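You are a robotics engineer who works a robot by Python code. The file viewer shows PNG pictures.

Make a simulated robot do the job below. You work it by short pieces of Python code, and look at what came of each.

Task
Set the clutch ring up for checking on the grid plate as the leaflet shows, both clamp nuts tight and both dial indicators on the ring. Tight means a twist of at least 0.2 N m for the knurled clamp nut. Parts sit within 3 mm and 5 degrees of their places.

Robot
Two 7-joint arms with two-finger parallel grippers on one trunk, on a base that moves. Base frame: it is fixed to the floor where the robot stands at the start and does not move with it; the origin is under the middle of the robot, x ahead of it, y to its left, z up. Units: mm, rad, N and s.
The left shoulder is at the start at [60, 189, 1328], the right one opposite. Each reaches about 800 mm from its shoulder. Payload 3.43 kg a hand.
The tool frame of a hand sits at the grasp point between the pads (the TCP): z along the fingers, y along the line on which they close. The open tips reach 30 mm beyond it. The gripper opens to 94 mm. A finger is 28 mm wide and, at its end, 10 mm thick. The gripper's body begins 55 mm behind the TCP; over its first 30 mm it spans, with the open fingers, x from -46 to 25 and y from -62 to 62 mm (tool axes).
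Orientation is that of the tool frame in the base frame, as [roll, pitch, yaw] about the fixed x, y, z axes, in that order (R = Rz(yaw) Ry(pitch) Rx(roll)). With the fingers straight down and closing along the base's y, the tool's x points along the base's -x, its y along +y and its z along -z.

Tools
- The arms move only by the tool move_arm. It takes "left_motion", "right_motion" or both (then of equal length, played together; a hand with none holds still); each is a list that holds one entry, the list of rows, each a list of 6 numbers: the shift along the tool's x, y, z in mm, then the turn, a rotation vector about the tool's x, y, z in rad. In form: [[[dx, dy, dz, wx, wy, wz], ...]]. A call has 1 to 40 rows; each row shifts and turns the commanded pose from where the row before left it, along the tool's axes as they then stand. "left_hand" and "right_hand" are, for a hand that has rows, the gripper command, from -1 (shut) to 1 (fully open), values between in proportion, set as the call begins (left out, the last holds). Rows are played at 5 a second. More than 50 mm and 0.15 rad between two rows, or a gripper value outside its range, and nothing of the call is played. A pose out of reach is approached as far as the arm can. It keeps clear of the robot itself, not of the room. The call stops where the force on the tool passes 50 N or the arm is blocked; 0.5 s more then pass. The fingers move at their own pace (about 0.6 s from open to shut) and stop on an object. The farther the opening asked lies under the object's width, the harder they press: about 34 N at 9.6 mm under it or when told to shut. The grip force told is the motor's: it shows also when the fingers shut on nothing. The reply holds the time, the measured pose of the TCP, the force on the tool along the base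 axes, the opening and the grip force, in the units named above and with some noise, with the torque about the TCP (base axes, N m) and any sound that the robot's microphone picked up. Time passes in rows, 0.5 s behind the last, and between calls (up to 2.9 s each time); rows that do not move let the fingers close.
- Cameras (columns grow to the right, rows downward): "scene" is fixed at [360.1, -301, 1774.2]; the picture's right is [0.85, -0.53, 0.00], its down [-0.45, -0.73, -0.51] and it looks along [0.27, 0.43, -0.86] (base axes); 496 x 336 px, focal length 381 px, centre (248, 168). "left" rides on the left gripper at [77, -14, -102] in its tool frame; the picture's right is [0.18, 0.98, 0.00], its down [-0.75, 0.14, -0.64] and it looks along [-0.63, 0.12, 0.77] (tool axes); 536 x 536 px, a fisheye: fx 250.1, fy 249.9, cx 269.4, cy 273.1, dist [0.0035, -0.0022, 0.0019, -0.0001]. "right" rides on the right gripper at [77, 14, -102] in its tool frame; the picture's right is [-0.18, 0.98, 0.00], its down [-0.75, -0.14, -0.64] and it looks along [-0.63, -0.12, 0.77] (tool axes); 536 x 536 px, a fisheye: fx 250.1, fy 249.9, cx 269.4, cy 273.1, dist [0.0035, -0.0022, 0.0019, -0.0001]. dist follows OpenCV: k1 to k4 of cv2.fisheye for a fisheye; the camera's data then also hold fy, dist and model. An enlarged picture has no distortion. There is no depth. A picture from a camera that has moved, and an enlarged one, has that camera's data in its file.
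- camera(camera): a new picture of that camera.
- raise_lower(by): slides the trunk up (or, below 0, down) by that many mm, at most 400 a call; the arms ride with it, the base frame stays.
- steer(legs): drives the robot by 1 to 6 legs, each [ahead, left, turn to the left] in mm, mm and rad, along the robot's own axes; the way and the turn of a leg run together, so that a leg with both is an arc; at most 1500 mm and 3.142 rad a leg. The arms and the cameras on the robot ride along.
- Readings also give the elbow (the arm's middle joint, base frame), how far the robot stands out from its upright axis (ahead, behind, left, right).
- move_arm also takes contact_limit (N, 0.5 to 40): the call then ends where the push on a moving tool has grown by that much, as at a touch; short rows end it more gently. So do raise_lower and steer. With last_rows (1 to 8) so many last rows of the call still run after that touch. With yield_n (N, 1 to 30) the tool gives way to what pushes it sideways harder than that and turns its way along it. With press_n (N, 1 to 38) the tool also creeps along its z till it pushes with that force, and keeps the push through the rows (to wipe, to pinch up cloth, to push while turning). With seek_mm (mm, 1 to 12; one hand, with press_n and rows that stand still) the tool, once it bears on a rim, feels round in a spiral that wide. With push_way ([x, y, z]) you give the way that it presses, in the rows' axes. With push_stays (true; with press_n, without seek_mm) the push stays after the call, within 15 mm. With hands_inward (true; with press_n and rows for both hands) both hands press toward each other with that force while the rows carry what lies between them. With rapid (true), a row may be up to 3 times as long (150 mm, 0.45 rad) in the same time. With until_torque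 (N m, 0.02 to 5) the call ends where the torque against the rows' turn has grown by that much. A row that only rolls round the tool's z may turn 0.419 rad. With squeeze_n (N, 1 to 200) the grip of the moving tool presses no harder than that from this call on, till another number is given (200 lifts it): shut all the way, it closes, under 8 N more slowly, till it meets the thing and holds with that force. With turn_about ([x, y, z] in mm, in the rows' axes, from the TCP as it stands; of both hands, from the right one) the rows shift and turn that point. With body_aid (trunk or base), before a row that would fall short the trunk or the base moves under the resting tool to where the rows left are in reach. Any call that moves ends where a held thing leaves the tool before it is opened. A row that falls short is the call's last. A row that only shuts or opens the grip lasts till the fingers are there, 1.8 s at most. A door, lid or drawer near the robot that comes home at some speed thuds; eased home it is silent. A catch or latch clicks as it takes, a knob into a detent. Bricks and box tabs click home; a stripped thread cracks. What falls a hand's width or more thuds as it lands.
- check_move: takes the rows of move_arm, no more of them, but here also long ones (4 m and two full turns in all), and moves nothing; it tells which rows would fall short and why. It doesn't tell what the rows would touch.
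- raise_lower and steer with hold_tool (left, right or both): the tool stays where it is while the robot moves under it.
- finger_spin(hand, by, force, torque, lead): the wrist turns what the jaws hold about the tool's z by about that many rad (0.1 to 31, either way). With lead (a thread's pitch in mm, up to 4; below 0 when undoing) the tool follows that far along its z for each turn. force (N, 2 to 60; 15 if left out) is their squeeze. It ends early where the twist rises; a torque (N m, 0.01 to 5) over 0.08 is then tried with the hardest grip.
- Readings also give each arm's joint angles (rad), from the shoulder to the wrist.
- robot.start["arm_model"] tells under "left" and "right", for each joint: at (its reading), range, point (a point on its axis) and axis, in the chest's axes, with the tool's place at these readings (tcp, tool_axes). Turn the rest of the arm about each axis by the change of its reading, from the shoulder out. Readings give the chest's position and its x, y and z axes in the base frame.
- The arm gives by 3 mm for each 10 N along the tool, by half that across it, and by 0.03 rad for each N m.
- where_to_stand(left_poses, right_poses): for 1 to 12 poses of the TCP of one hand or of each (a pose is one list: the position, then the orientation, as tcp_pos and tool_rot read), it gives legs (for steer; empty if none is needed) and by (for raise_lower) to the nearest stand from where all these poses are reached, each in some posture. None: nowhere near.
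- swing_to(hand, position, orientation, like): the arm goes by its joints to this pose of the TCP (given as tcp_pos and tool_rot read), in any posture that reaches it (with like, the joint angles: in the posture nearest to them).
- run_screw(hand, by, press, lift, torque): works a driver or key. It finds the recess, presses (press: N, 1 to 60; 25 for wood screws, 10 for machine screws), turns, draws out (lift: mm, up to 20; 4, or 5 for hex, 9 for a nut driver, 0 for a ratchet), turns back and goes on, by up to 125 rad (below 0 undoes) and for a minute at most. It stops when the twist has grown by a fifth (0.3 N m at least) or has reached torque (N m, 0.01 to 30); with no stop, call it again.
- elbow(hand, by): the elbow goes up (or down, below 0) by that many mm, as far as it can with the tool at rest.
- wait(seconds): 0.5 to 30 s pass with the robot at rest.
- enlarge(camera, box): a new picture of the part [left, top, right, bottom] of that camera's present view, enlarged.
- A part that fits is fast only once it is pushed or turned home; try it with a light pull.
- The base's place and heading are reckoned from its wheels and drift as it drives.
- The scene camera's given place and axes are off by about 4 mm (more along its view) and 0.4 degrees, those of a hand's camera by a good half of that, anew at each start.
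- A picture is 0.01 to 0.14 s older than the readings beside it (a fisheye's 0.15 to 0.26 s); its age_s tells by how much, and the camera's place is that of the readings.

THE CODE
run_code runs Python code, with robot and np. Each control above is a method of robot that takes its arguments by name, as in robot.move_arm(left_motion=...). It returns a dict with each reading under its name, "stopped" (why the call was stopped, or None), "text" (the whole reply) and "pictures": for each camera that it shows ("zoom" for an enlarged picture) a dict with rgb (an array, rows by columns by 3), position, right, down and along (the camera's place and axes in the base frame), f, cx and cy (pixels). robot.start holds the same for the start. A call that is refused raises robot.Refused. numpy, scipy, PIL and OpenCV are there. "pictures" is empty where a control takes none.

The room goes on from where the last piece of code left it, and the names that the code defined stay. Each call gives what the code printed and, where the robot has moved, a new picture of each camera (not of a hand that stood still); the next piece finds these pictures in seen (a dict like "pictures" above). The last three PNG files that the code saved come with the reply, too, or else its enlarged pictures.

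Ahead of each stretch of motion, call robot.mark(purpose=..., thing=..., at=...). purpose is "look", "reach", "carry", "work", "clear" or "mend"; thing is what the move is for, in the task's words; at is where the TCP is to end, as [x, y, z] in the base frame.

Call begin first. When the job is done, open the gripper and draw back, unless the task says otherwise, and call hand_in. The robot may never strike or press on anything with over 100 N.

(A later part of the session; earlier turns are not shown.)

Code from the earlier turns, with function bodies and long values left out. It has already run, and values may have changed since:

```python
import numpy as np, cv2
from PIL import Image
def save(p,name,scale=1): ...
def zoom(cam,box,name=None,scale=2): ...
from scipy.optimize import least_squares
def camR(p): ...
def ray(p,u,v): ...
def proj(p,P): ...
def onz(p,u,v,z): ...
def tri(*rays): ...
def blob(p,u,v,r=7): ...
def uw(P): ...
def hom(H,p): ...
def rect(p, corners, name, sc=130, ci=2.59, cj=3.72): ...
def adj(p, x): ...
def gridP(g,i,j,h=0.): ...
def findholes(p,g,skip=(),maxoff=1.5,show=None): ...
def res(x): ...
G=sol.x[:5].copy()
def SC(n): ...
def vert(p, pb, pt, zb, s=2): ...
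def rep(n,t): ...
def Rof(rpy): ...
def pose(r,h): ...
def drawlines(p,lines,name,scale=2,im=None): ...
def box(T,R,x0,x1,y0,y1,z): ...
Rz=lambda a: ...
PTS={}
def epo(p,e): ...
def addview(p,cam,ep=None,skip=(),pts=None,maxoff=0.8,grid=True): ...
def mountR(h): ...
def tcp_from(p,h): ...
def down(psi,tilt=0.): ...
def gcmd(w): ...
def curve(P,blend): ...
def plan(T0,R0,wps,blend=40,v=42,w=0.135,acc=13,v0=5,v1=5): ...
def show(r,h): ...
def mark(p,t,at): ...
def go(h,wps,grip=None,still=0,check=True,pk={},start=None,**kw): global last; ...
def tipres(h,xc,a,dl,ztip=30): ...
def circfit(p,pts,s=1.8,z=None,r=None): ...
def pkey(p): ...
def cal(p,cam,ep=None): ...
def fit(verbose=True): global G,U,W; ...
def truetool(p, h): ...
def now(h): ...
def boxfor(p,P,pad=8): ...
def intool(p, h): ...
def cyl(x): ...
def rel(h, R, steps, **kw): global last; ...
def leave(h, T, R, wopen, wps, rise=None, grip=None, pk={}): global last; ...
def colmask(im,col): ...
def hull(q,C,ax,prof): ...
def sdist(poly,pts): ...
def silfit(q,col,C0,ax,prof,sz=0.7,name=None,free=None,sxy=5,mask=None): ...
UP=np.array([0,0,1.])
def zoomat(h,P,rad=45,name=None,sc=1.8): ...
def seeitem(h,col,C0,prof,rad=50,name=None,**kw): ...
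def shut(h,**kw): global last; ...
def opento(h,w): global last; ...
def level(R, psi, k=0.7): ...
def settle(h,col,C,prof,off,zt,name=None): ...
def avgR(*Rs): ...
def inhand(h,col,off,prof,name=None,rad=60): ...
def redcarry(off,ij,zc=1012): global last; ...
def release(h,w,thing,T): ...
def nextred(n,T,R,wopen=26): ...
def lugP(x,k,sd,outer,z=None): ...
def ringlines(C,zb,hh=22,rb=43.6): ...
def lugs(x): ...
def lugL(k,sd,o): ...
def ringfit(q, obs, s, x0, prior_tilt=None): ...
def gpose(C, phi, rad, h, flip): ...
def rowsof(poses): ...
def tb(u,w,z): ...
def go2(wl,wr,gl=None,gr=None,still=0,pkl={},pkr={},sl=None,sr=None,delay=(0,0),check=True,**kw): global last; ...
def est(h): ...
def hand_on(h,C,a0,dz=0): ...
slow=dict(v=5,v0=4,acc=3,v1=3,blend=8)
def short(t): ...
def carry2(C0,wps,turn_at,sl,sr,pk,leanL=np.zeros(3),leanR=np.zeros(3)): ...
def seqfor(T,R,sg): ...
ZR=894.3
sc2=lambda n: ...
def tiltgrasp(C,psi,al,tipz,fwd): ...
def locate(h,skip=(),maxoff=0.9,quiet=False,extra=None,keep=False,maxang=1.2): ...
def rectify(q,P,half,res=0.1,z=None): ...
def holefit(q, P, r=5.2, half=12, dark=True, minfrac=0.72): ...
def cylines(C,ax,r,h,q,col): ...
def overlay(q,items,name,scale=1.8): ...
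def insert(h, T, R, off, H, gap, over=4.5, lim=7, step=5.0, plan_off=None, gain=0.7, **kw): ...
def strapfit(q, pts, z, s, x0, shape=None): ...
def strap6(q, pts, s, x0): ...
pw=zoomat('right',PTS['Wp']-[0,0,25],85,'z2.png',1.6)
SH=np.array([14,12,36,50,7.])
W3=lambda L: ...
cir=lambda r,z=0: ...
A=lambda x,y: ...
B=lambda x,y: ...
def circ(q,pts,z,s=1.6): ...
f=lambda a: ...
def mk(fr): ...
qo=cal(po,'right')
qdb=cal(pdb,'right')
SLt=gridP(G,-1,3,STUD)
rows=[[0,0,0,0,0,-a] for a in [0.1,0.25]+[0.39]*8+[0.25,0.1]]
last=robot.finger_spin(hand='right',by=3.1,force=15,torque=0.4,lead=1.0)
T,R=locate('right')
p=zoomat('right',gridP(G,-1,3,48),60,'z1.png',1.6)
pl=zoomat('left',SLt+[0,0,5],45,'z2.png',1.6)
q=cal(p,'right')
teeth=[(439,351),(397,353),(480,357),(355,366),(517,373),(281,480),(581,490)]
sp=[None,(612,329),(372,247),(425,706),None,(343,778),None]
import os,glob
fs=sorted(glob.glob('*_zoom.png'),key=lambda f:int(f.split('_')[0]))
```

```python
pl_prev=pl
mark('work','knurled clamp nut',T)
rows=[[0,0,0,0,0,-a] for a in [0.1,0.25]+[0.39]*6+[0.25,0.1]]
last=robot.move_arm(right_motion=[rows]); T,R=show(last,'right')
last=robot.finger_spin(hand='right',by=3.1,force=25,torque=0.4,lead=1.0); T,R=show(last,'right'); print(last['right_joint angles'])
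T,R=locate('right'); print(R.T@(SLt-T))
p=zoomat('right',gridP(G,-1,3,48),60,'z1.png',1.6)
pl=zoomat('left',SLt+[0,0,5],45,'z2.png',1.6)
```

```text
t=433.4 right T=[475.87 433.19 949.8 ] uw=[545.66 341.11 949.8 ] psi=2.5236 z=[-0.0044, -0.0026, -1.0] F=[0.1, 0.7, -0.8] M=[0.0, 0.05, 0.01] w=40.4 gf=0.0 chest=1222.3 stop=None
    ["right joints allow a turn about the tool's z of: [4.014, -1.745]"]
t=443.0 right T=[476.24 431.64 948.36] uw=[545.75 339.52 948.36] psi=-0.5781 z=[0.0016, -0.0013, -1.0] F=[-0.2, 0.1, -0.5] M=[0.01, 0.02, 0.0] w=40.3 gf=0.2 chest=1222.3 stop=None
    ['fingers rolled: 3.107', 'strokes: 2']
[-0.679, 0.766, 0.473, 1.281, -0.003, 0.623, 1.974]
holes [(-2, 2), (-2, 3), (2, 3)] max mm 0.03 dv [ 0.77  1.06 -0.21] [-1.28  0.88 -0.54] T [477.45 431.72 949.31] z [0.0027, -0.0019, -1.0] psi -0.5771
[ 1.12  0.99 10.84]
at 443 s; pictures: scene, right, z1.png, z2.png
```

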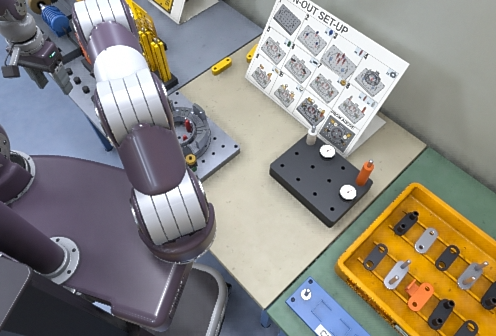

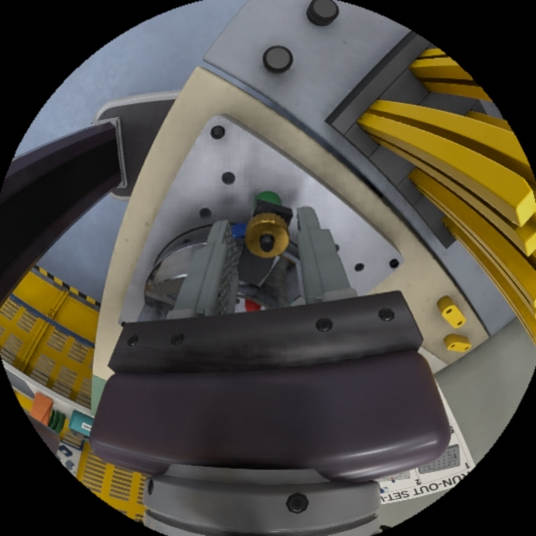

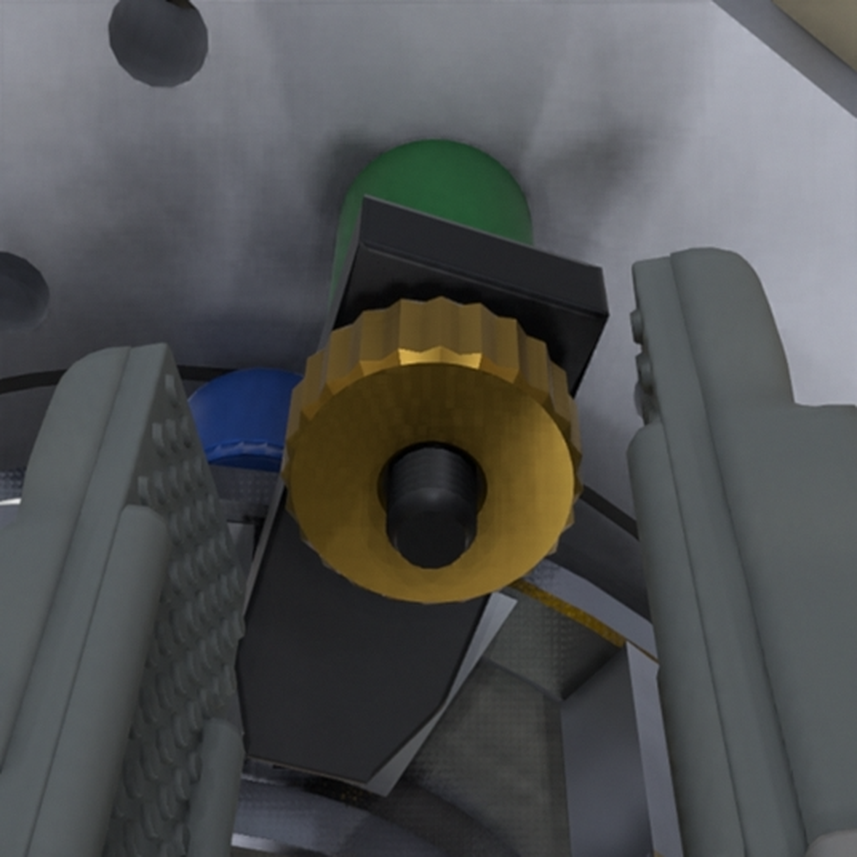

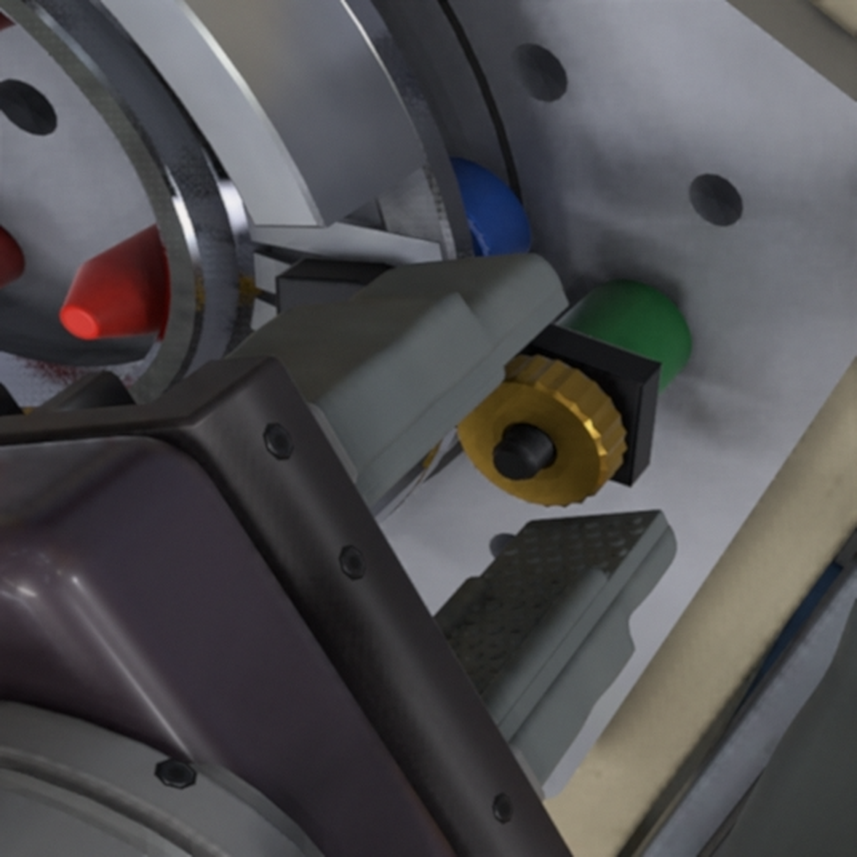

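```python
def crop(p_): return cv2.resize(p_['rgb'][205:330,275:425],None,fx=4,fy=4,interpolation=cv2.INTER_CUBIC).astype(float)
a,b=crop(pl_prev),crop(pl); df=np.clip(128+4*(b-a*b.mean()/a.mean()),0,255)
Image.fromarray(np.uint8(np.concatenate([np.concatenate([a,b],1),np.concatenate([df,df*0],1)],0))).save('z1.png')
print(last['text'])
```

```text
clock: 443.0
left_tcp_pos: [313.0, 495.6, 1095.0]
left_tool_rot: [3.137, 0.001, -2.421]
left_ft_force: [0.8, 0.2, -0.1]
left_mean force: [-0.11, -0.18, 0.01]
left_torque: [0.02, 0.0, -0.01]
left_grip_width: 57.7
left_grip_force: 0.0
left_joint angles: [0.227, 0.04, 0.389, 2.142, -0.007, 0.567, -0.216]
left_elbow: [213.0, 351.6, 1508.5]
right_tcp_pos: [476.8, 433.0, 948.2]
right_tool_rot: [-3.14, 0.004, 2.566]
right_ft_force: [-0.2, 0.1, -0.5]
right_mean force: [0.31, 0.43, 0.13]
right_torque: [0.01, 0.02, 0.0]
right_grip_width: 40.3
right_grip_force: 0.2
right_joint angles: [-0.679, 0.766, 0.473, 1.281, -0.003, 0.623, 1.974]
right_elbow: [442.6, 247.9, 1352.5]
trunk travel left (down, up): [-794.0, 196.0]
robot x, y, heading: [223.9, 87.5, 0.714]
stands out: [472.0, 236.0, 302.0, 280.0]
chest position: [228.0, 87.8, 1222.3]
chest axes: [[0.7552, 0.6555, -0.0013], [-0.6555, 0.7552, -0.001], [0.0003, 0.0016, 1.0]]
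stops so far: 2, the hardest at 52 N
fingers rolled: 3.107
strokes: 2
at 443 s; pictures: z1.png
```

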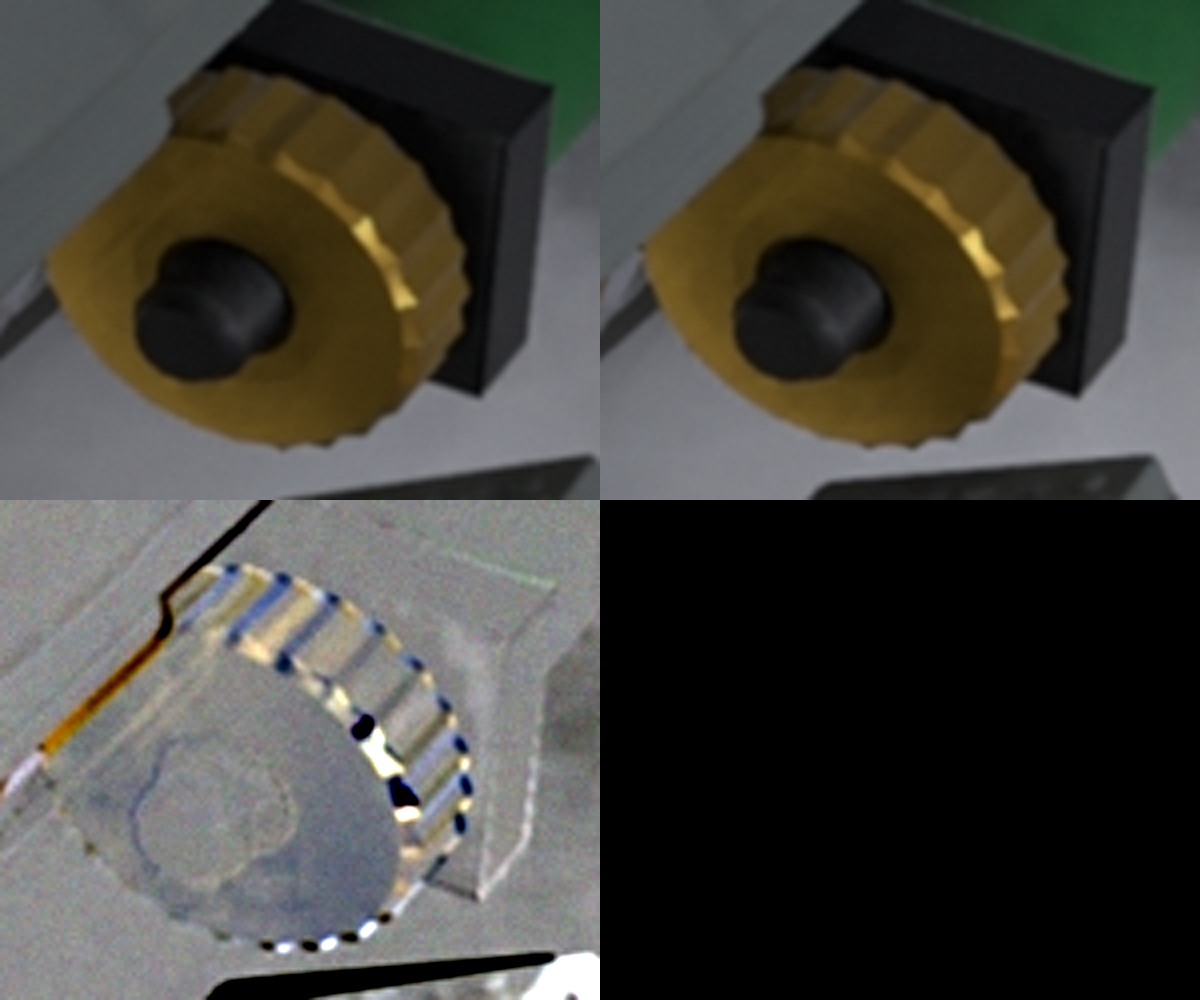

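```python
pl_prev=pl
mark('work','knurled clamp nut',T)
o=R.T@(SLt-T)
last=robot.move_arm(right_motion=[[[float(o[0]*.7),float(o[1]*.7),0,0,0,0]]+[[0.]*6]*4],right_hand=-1,squeeze_n=200); show(last,'right')
rows=[[0,0,0,0,0,0.025]]*12+[[0.]*6]*2
last=robot.move_arm(right_motion=[rows],until_torque=0.35); T,R=show(last,'right')
```

```text
t=444.1 right T=[478.37 432.69 948.46] uw=[548.03 340.18 948.46] psi=-0.5769 z=[0.0031, -0.0033, -1.0] F=[1.1, -1.1, 1.0] M=[-0.11, 0.0, -0.03] w=24.8 gf=34.3 chest=1222.3 stop=None
    ["right joints allow a turn about the tool's z of: [1.047, -4.887]"]
t=445.1 right T=[478.01 433.28 949.46] uw=[547.78 340.82 949.46] psi=-0.5982 z=[0.0013, -0.0034, -1.0] F=[0.9, -0.7, 0.1] M=[-0.07, -0.04, -0.13] w=24.8 gf=34.4 chest=1222.3 stop=stopped in row 3 (right hand): the torque grew by the amount asked; the commanded pose is now the measured one
    ["right joints allow a turn about the tool's z of: [0.873, -4.887]", 'stopped in row 3 (right hand): the torque grew by the amount asked; the commanded pose is now the measured one']
at 445 s; pictures: scene, right
```

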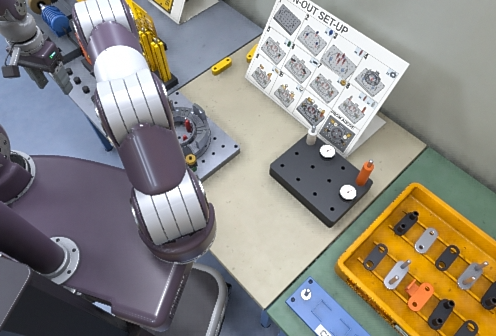

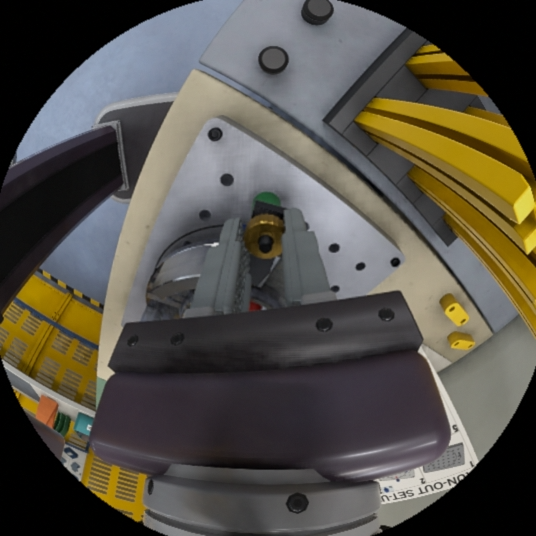

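```python
qw=cal(pw,'right')
for nm,px in (('pin top',(560,728)),('shoulder',(420,663))):
    print(nm,tri(ray(qw,px[0]/1.6,px[1]/1.6),(PTS['Wp'],UP)))
for nm,px in (('pin top',(822,548)),('shoulder',(713,461))):
    print(nm,tri(ray(qo,px[0]/1.6,px[1]/1.6),(PTS['Op'],UP)))
def pprof(hb,r=12.,rp=5.,lp=22.): return [(r,0),(r,hb)],[(rp,hb),(rp,hb+lp-1.5),(rp-1.5,hb+lp)]
Wb=np.r_[PTS['Wp'][:2],ZR]; Ob=np.r_[PTS['Op'][:2],ZR]
a,b=pprof(48); overlay(qw,[(Wb,UP,a,(255,255,0)),(Wb,UP,b,(255,0,0))],'z1.png',1.6)
a,b=pprof(82); overlay(qo,[(Ob,UP,a,(255,255,0)),(Ob,UP,b,(255,0,0))],'z2.png',1.6)
```

```text
pin top (array([827.21, 109.61, 964.25]), [np.float64(0.8043774427602352), np.float64(0.804377442760324)])
shoulder (array([827.84, 109.34, 939.18]), [np.float64(1.486704810949288), np.float64(1.486704810949101)])
pin top (array([857.96, -60.27, 999.11]), [np.float64(0.45638603377341536), np.float64(0.45638603377338066)])
shoulder (array([857.6 , -60.92, 975.21]), [np.float64(0.2890850696402193), np.float64(0.2890850696402553)])
at 445 s; pictures: z1.png, z2.png
```

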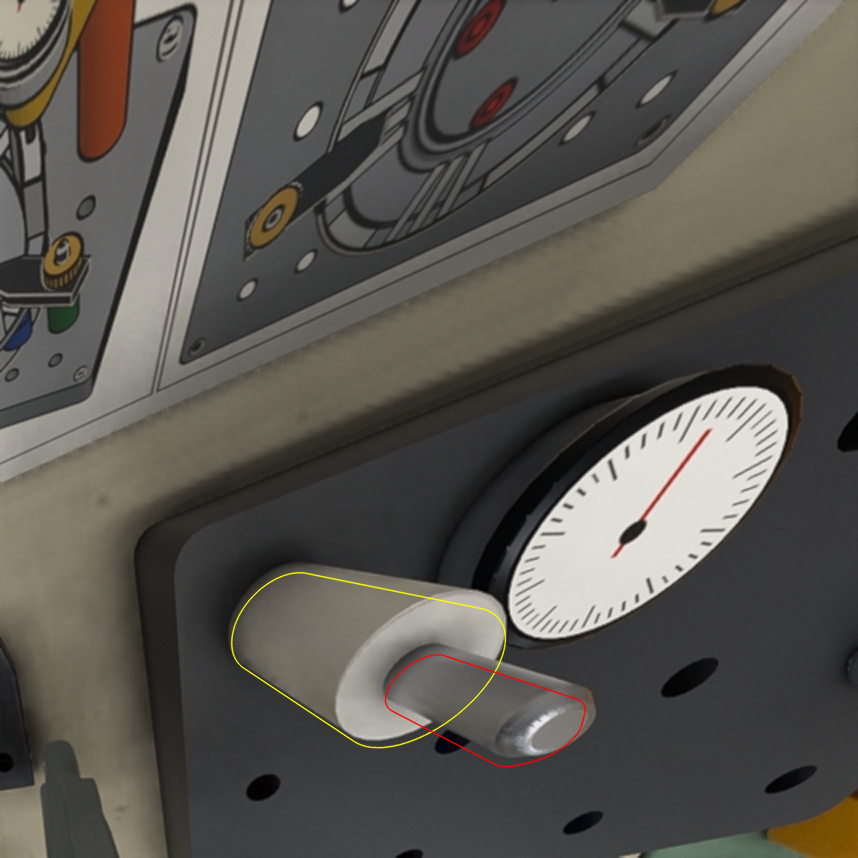

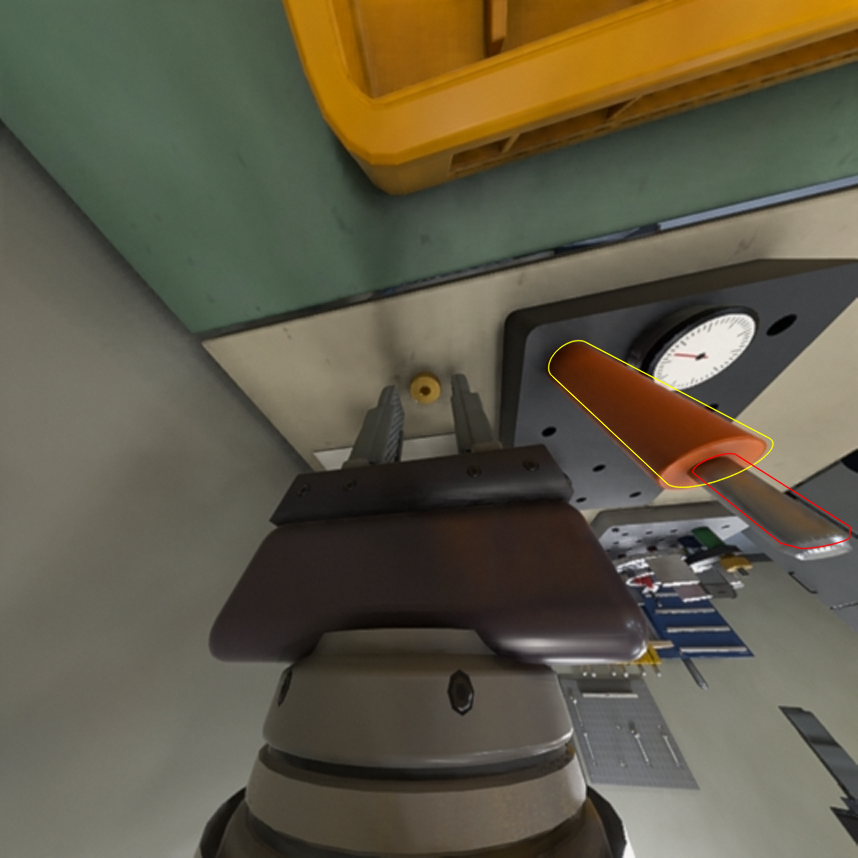

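```python
T,R=release('right',40,'knurled clamp nut',T)
pl=zoomat('left',SLt+[0,0,5],45); 
psw=G[3]+np.radians(58); Wb=np.array([827.2,109.6,ZR]); Tg=np.r_[Wb[:2],945.]
ps0=np.arctan2(-R[0,1],R[1,1])
A0=T+[0,0,72]; A3=Tg+[0,0,80]
wps=[(A0,down(ps0+0.2)),(A3,down(psw)),(Tg+[0,0,30],None)]
mark('reach','white post',Tg)
T,R=go('right',wps,still=3,start=(T,R),pk=dict(blend=[25,28]))
p=zoomat('right',Wb+[0,0,40],75,'z1.png',1.6)
pl2=zoomat('left',SLt+[0,0,5],45,'z2.png',1.6)
```

```text
t=445.4 right T=[478.18 433.72 948.23] uw=[548.03 341.23 948.23] psi=-0.5916 z=[0.0014, -0.0047, -1.0] F=[0.7, 0.6, 0.2] M=[0.02, 0.0, -0.03] w=39.7 gf=0.1 chest=1222.3 stop=None
    ["right joints allow a turn about the tool's z of: [0.873, -4.887]"]
holes [(-2, 2), (-2, 3), (1, 3), (2, 2), (2, 3)] max mm 0.06 dv [-0.76  0.58 -0.46] [-0.63 -2.86  3.93] T [477.54 432.79 949.01] z [0.0021, -0.0049, -1.0] psi -0.5965
t=450.1 right T=[827.74 110.98 972.44] uw=[834.25 -38.83 972.44] psi=1.1963 z=[-0.0082, 0.0042, -1.0] F=[-0.2, 0.3, 0.1] M=[0.02, -0.06, -0.03] w=39.7 gf=0.2 chest=1220.7 stop=None
    ["right joints allow a turn about the tool's z of: [3.84, -2.094]"]
at 450 s; pictures: scene, right, z1.png, z2.png
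```

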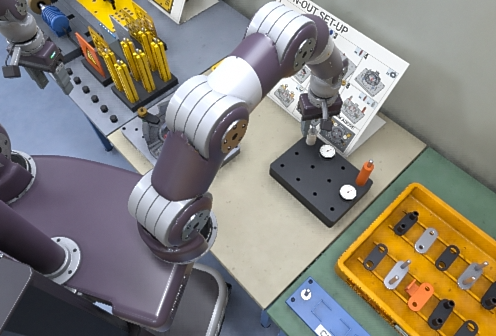

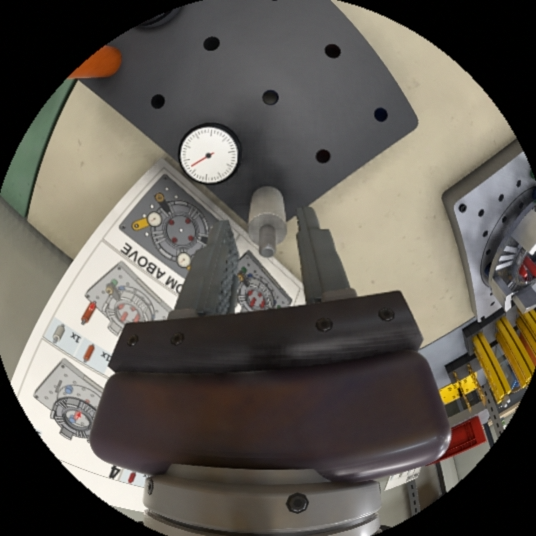

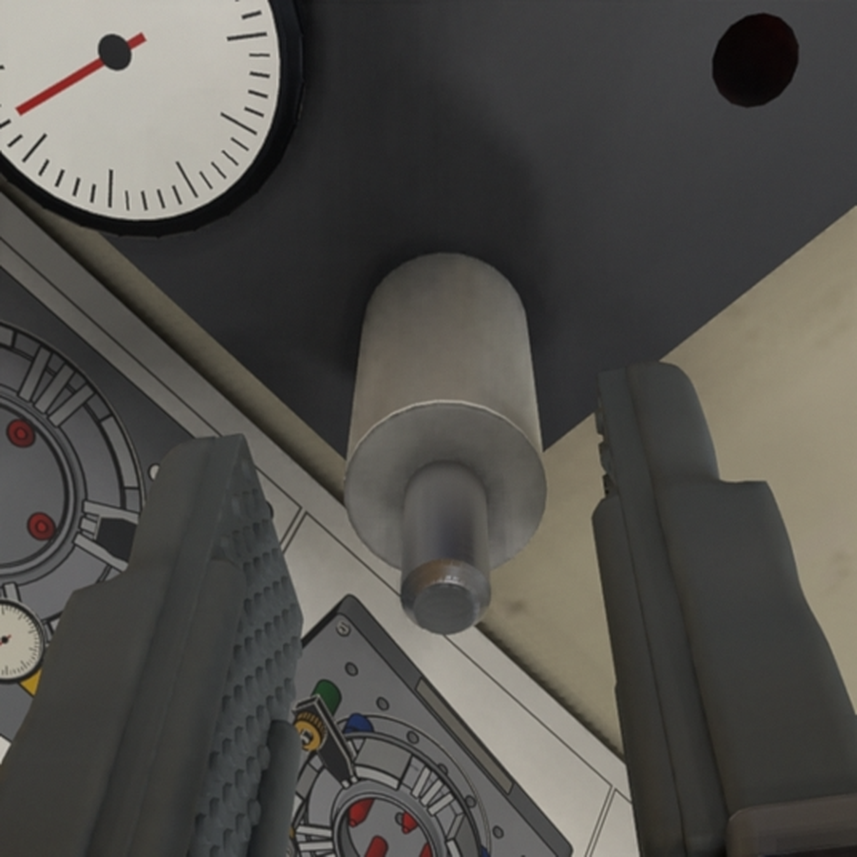

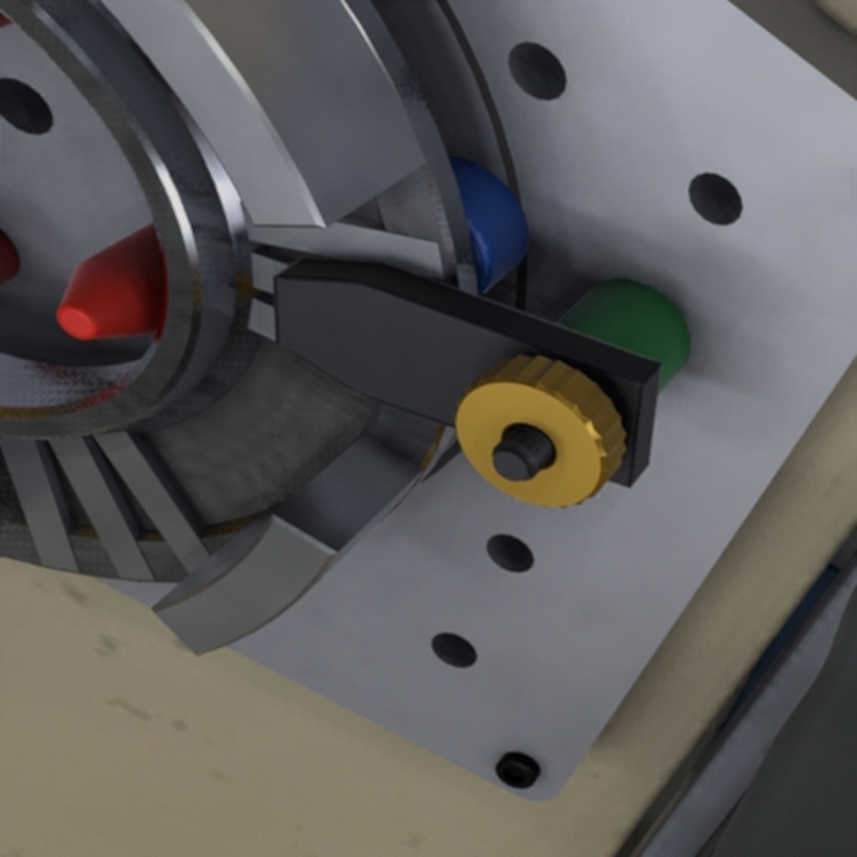

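```python
q=cal(p,'right'); T,R=truetool(p,'right')
sh=[(344,492),(546,487),(445,403),(375,427),(516,426),(380,553),(512,550)]
for z in (938,940,942): print(z,circ(q,sh,z))
for z in (893,894.3,896): print(z,onz(q,446.5/1.6,253.5/1.6,z))
for z in (963,964.5,966): print(z,onz(q,443.5/1.6,608.5/1.6,z))
print(tri(ray(q,443.5/1.6,608.5/1.6),ray(qw,560.5/1.6,728.5/1.6)))
pd_=zoomat('right',PTS['DA'],48,'z2.png',1.6); qd=cal(pd_,'right')
```

```text
938 (array([827.26, 111.96,  12.42]), np.float64(0.26965885670765033))
940 (array([826.64, 110.98,  12.25]), np.float64(0.26580425300207366))
942 (array([826.02, 110.  ,  12.07]), np.float64(0.2619496492744009))
893 [819.75 100.52 893.  ]
894.3 [819.5  100.12 894.3 ]
896 [819.17  99.59 896.  ]
963 [827.52 111.87 963.  ]
964.5 [826.95 110.98 964.5 ]
966 [826.38 110.08 966.  ]
(array([827.56, 110.42, 964.86]), [np.float64(0.8134429140895529), np.float64(0.8134429140893624)])
at 450 s; pictures: z2.png
```

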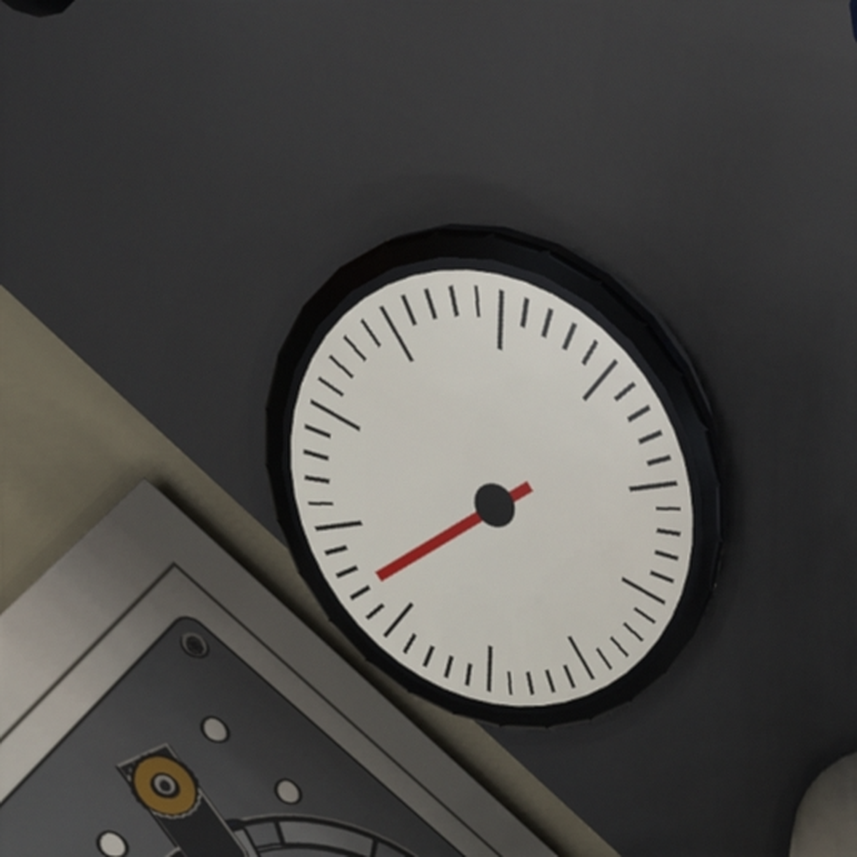

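```python
c=onz(qd,495.5/1.6,504.5/1.6,912.2); tp=onz(qd,379.5/1.6,577.5/1.6,912.2); NA=np.degrees(np.arctan2(*(tp-c)[1::-1])-G[3]); print('DA',c,uw(c),'needle',NA)
print(circ(qd,[(290,460),(692,520),(460,269),(520,707),(350,310),(640,665)],912.2), circ(qd,[(266,430),(721,560),(540,726),(290,560)],911))
c=onz(qdb,529.5/1.6,745/1.6,912.2); tp=onz(qdb,475.5/1.6,740.5/1.6,912.2); NB=np.degrees(np.arctan2(*(tp-c)[1::-1])-G[3]); print('DB',c,uw(c),'needle',NB)
Wb=np.array([826.6,110.8,ZR]); d=np.r_[Wb[:2],945.]-T; d[:2]*=0.8
mark('reach','white post',T+d)
Rl_=level(R,psw)
T,R=go('right',[(T+[d[0],d[1],-10],Rl_),(T+d,None)],still=1,start=(T,R),pk=dict(slow,v=7),contact_limit=5)
T,R=shut('right')
p=zoomat('right',Wb+[0,0,35],85,'z1.png',1.6)
```

```text
DA [836.41  53.4  912.2 ] [832.48 -97.02 912.2 ] needle -14.909617633624055
(array([836.63,  53.6 ,  19.55]), np.float64(0.1832045742481796)) (array([836.38,  53.39,  22.36]), np.float64(0.2602212136676805))
DB [803.41 -69.69 912.2 ] [ 778.   -212.23  912.2 ] needle -15.293836867532251
t=451.6 right T=[827.98 112.02 945.76] uw=[834.67 -37.84 945.76] psi=1.1975 z=[-0.0022, -0.0008, -1.0] F=[-0.2, -0.2, -0.5] M=[0.01, 0.0, 0.02] w=39.7 gf=0.1 chest=1220.7 stop=None
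    ["right joints allow a turn about the tool's z of: [3.84, -2.094]"]
t=452.2 right T=[828.18 112.55 944.63] uw=[834.96 -37.36 944.63] psi=1.1891 z=[-0.0019, -0.0029, -1.0] F=[0.3, -0.3, 0.8] M=[-0.04, 0.03, 0.03] w=24.1 gf=33.7 chest=1220.7 stop=None
    ["right joints allow a turn about the tool's z of: [3.84, -2.094]"]
at 452 s; pictures: scene, right, z1.png
```

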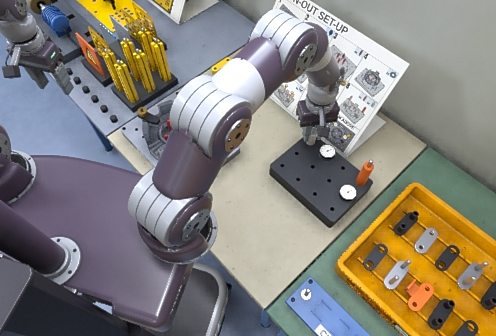

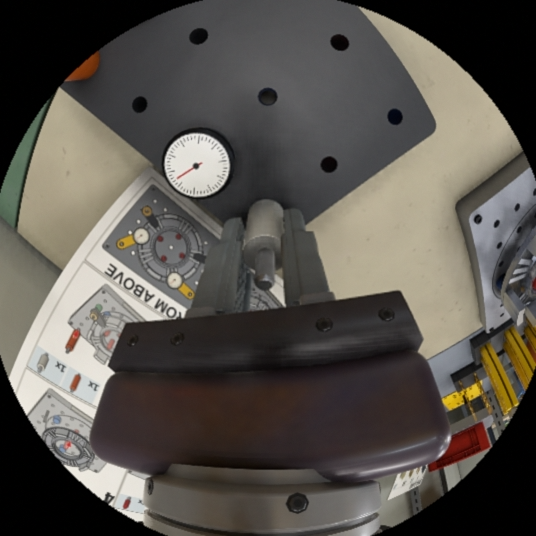

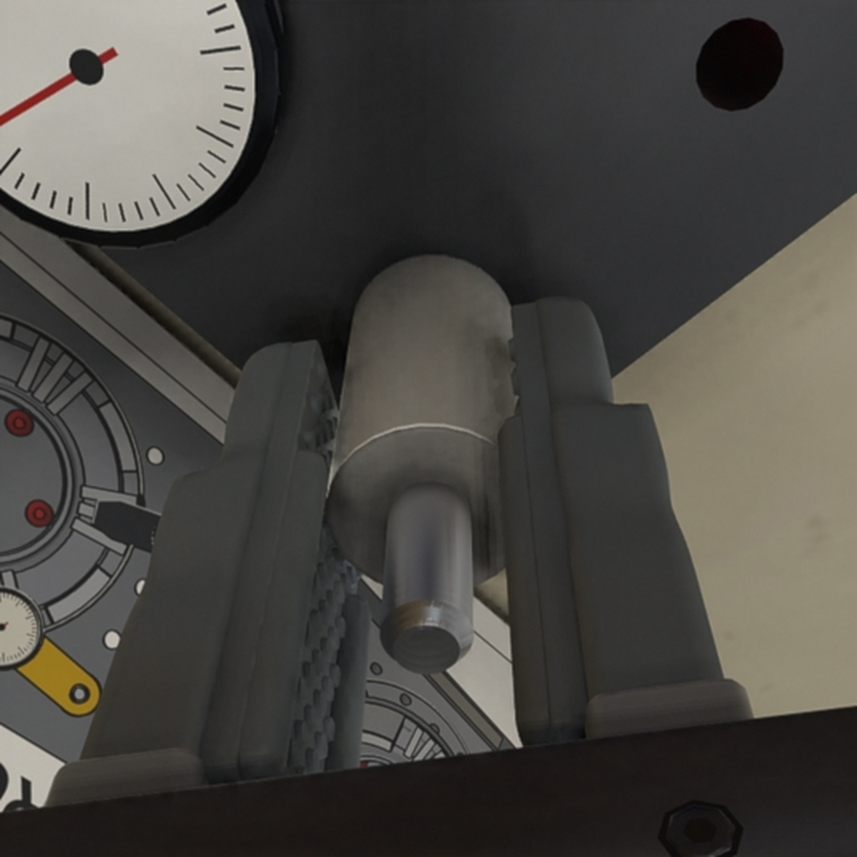

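```python
qt=intool(p,'right')
def postfit(qt,top,bot,zb,L,s=1.6,r=12.15):
    Pt=onz(qt,(top[0]+.5)/s,(top[1]+.5)/s,zb-L); Pb=onz(qt,(bot[0]+.5)/s,(bot[1]+.5)/s,zb)
    v=Pb[:2]-qt['position'][:2]; v/=np.linalg.norm(v); Pb[:2]+=v*r; print('top',Pt,'base',Pb); return Pt,Pb
for zb in (49.3,50.3,51.3): Pt,Pb=postfit(qt,(428,648),(432,254),zb,70.3)
print(circ(qt,[(328,500),(425,423),(370,440),(480,438),(345,552),(495,572)],4.3))
print(R.T@(Wb-T))
HW=gridP(G,2,3); Rw=down(psw); offw=np.array([1.3,0.1,50.3])
Th=HW+[0,0,28]-Rw@offw; T,R=est('right'); A0=T+[0,0,78]; A3=np.r_[Th[:2],A0[2]]
wps=[(A0,None),(A3,Rw),(Th,None)]
rows,X=plan(T,R,wps,blend=[40,35]); print(len(rows),robot.check_move(right_motion=[rows])['text']); print(np.array([uw(x) for x in X]))
```

```text
top [  2.77   0.58 -21.  ] base [ 2.81 -0.15 49.3 ]
top [  1.87   0.38 -20.  ] base [ 2.39 -0.24 50.3 ]
top [  0.97   0.19 -19.  ] base [ 1.98 -0.33 51.3 ]
(array([ 1.68,  0.18, 12.21]), np.float64(0.22571997809586541))
[ 2.04  0.78 50.34]
16 every row is in reach
[[ 834.9   -36.92  945.82]
 [ 834.9   -36.92  956.61]
 [ 834.9   -36.92  979.31]
 [ 831.29  -29.31 1012.06]
 [ 815.47    4.11 1023.82]
 [ 798.26   40.44 1023.82]
 [ 781.05   76.77 1023.82]
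 [ 763.83  113.1  1023.82]
 [ 746.62  149.44 1023.82]
 [ 729.41  185.77 1023.82]
 [ 712.2   222.1  1023.82]
 [ 694.99  258.43 1023.82]
 [ 677.78  294.76 1023.82]
 [ 660.99  330.23 1018.4 ]
 [ 655.46  341.9   987.95]
 [ 655.46  341.9   965.26]
 [ 655.46  341.9   954.46]]
at 452 s; pictures: scene
```

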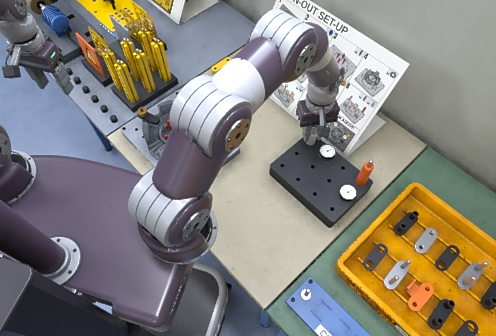

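```python
psw2=G[3]+np.radians(80); Rw=down(psw2); offw=np.array([2.1,0.0,50.3])
Th=HW+[0,0,28]-Rw@offw; A3=np.r_[Th[:2],A0[2]]
wps=[(A0,None),(A3,Rw),(Th,None)]
mark('carry','white post',HW-Rw@offw)
T,R=go('right',wps,still=3,start=(T,R),pk=dict(blend=[40,35],v0=3,acc=10))
T,R=locate('right'); print('base rel hole',T+R@offw-HW)
p=zoomat('right',T+R@np.array([0,0,35]),85,'z1.png',1.6)
Tl,Rl=locate('left'); pl=zoomat('left',HW+[0,0,40],45,'z2.png',1.6)
```

```text
t=456.9 right T=[579.29 452.25 954.16] uw=[650.82 341.37 954.16] psi=1.5754 z=[-0.0006, 0.0047, -1.0] F=[-0.3, 0.0, -1.4] M=[-0.02, 0.02, 0.0] w=24.1 gf=34.0 chest=1221.6 stop=None
    ["right joints allow a turn about the tool's z of: [3.316, -2.618]"]
holes [(-2, 3), (2, 2)] max mm 0.01 dv [-0.68  0.65  0.17] [-0.76 -0.83 -0.06] T [580.18 452.78 954.51] z [0.0002, 0.0053, -1.0] psi 1.5749
base rel hole [-2.98 -1.47 28.04]
holes [(-2, -3), (-2, -2), (-2, 2), (-2, 3), (1, 3)] max mm 0.03 dv [ 0.53 -0.02  0.77] [0.16 1.33 0.85] T [ 313.53  495.19 1095.42] z [-0.002, 0.0035, -1.0] psi 0.7215
at 457 s; pictures: scene, right, z1.png, z2.png
```

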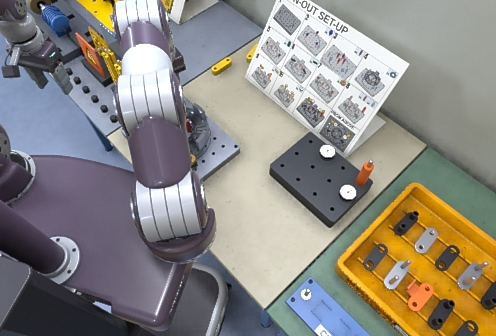

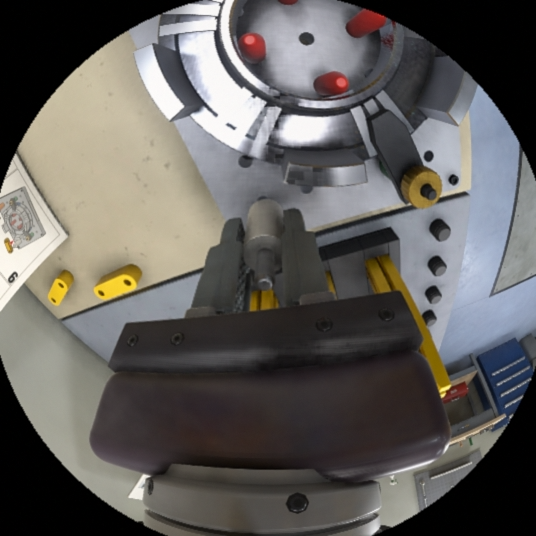

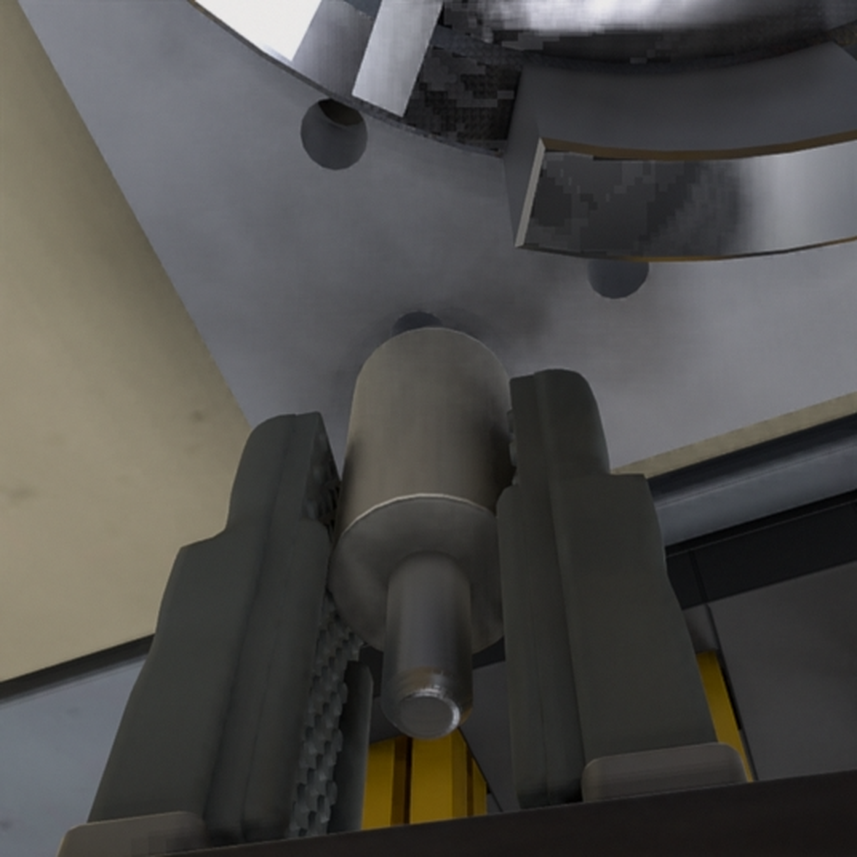

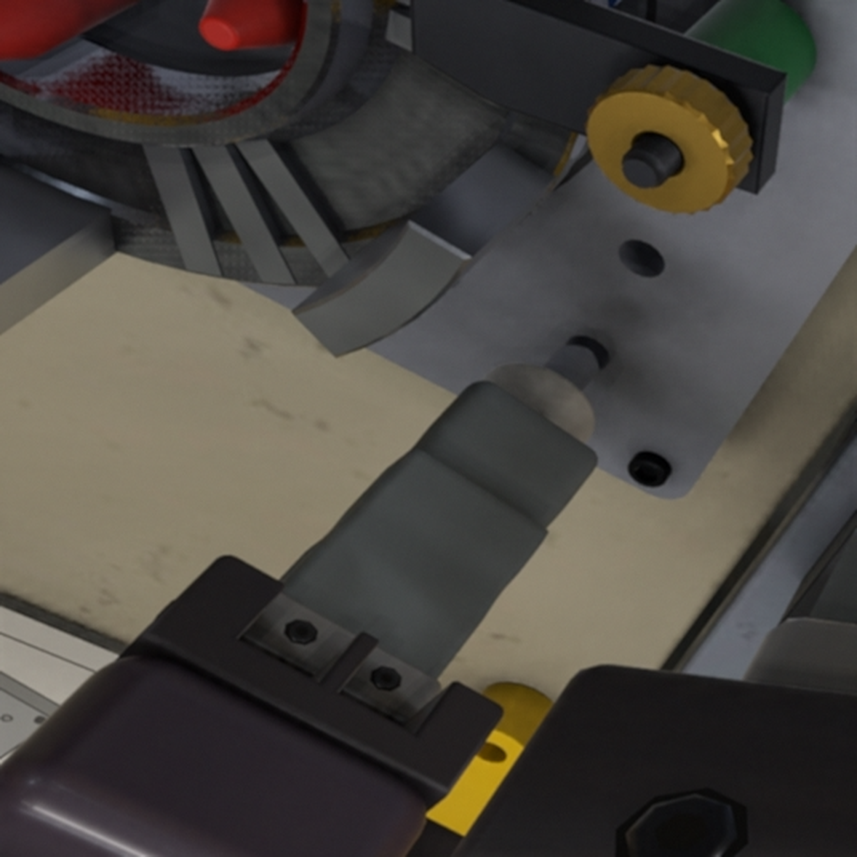

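```python
qr=cal(p,'right'); ql=cal(pl,'left'); Bw=T+R@offw; ax=-R[:,2]
postfit(intool(p,'right'),(428,716),(431,328),50.3,70.3)
its=[(Bw,ax,[(12.15,0),(12.15,46)],(255,255,0)),(Bw,ax,[(3.8,-20),(5,-18.5),(5,0)],(255,0,0)),(HW,UP,[(5.2,0),(5.2,0.01)],(0,255,255))]
overlay(qr,its,'z1.png',1.6); overlay(ql,its,'z2.png',3.2); Image.open('z2.png').crop((800,500,1500,1100)).save('z2.png')
```

```text
top [  1.52   0.27 -20.  ] base [ 2.36 -0.48 50.3 ]
at 457 s; pictures: z1.png, z2.png
```

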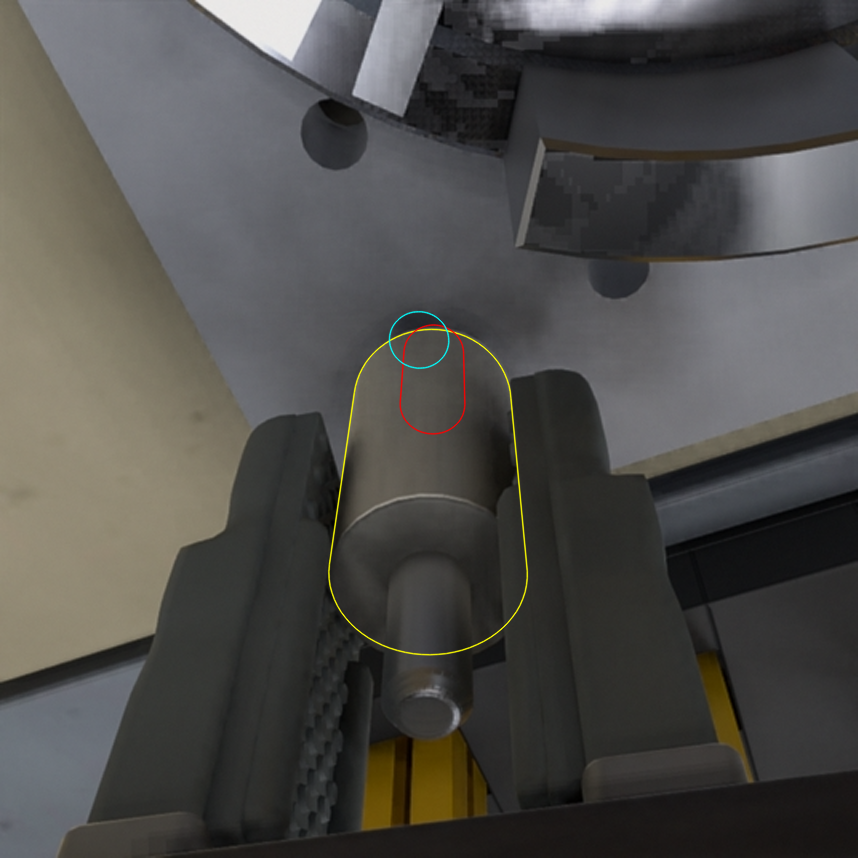

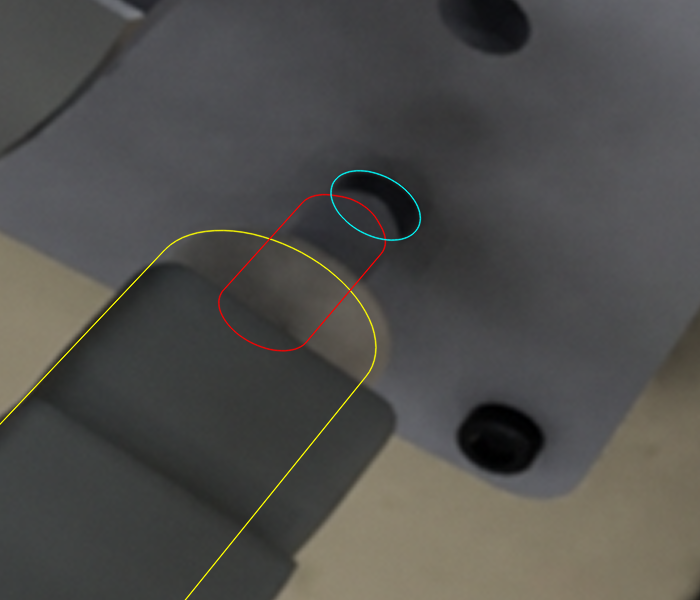

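```python
cl=lambda L:(np.array(L,float)+[800,500]+.5)/3.2
bodyL=cl([(390,340),(377,298),(330,258),(290,240),(230,231),(180,246)]); stemL=cl([(397,232),(390,210),(365,193),(335,190),(385,260)])
bodyR=(np.array([(431,328),(390,339),(475,340),(357,385),(507,375),(346,455)],float)+.5)/1.6
def f(x):
    b=[(12.15,0),(12.15,46)]; s_=[(3.8,-x[3]),(5,-x[3]+1.5),(5,0)]
    return np.r_[sdist(hull(ql,x[:3],ax,b),bodyL),sdist(hull(ql,x[:3],ax,s_),stemL),sdist(hull(qr,x[:3],ax,b),bodyR),(x[3]-20)/2]
s=least_squares(f,np.r_[Bw,20]); print(s.x[:3]-HW,s.x[3],np.round(s.fun,1),R.T@(s.x[:3]-T))
its=[(s.x[:3],ax,[(12.15,0),(12.15,46)],(255,255,0)),(s.x[:3],ax,[(3.8,-s.x[3]),(5,1.5-s.x[3]),(5,0)],(255,0,0)),(HW,UP,[(5.2,0),(5.2,0.01)],(0,255,255))]
overlay(ql,its,'z2.png',3.2); Image.fromarray(np.uint8(255*(np.array(Image.open('z2.png').crop((800,500,1500,1100)))/255.)**0.6)).save('z2.png')
```

```text
[-2.94 -0.68 26.18] 20.288721092464957 [ 0.4  0.9 -0.4 -1.1 -1.6 -0.4 -0.5  0.5  0.2 -0.3  0.1  0.5  0.8  0.3 -0.1  1.   0.4  0.1] [ 1.32 -0.04 52.16]
at 457 s; pictures: z2.png
```

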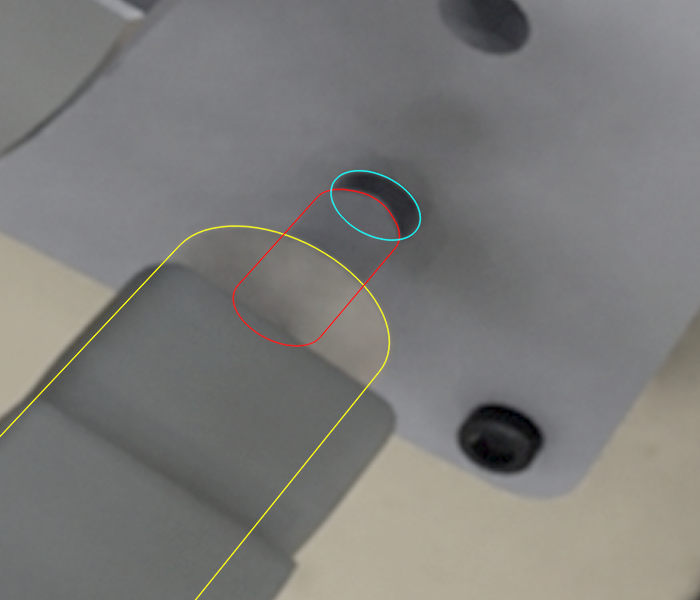

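```python
offw2=R.T@(s.x[:3]-T)
T,R,e=insert('right',T,R,offw2,HW,5.9,over=4.5,lim=7,plan_off=offw,gain=0.75)
pl=zoomat('left',HW+[0,0,40],45,'z2.png',1.6)
```

```text
to seat [  2.94   0.68 -26.18]
t=459.7 right T=[582.82 452.73 927.6 ] uw=[654.38 341.21 927.6 ] psi=1.5764 z=[-0.0034, 0.0044, -1.0] F=[-1.5, 0.9, 1.1] M=[0.02, 0.06, -0.02] w=24.1 gf=33.7 chest=1221.6 stop=stopped in row 11 (right hand): the force on the tool changed by as much as was asked; the commanded pose now lies on the row's line, as far along as the tool got
    ["right joints allow a turn about the tool's z of: [3.316, -2.618]", "stopped in row 11 (right hand): the force on the tool changed by as much as was asked; the commanded pose now lies on the row's line, as far along as the tool got"]
holes [(-2, 3), (2, 2)] max mm 0.01 dv [-0.63  0.79  0.12] [-0.74 -1.02  0.92] T [583.71 453.34 928.07] z [-0.003, 0.0051, -1.0] psi 1.5751
seat error [ 0.41 -0.14 -0.26]
at 460 s; pictures: scene, right, z2.png
```

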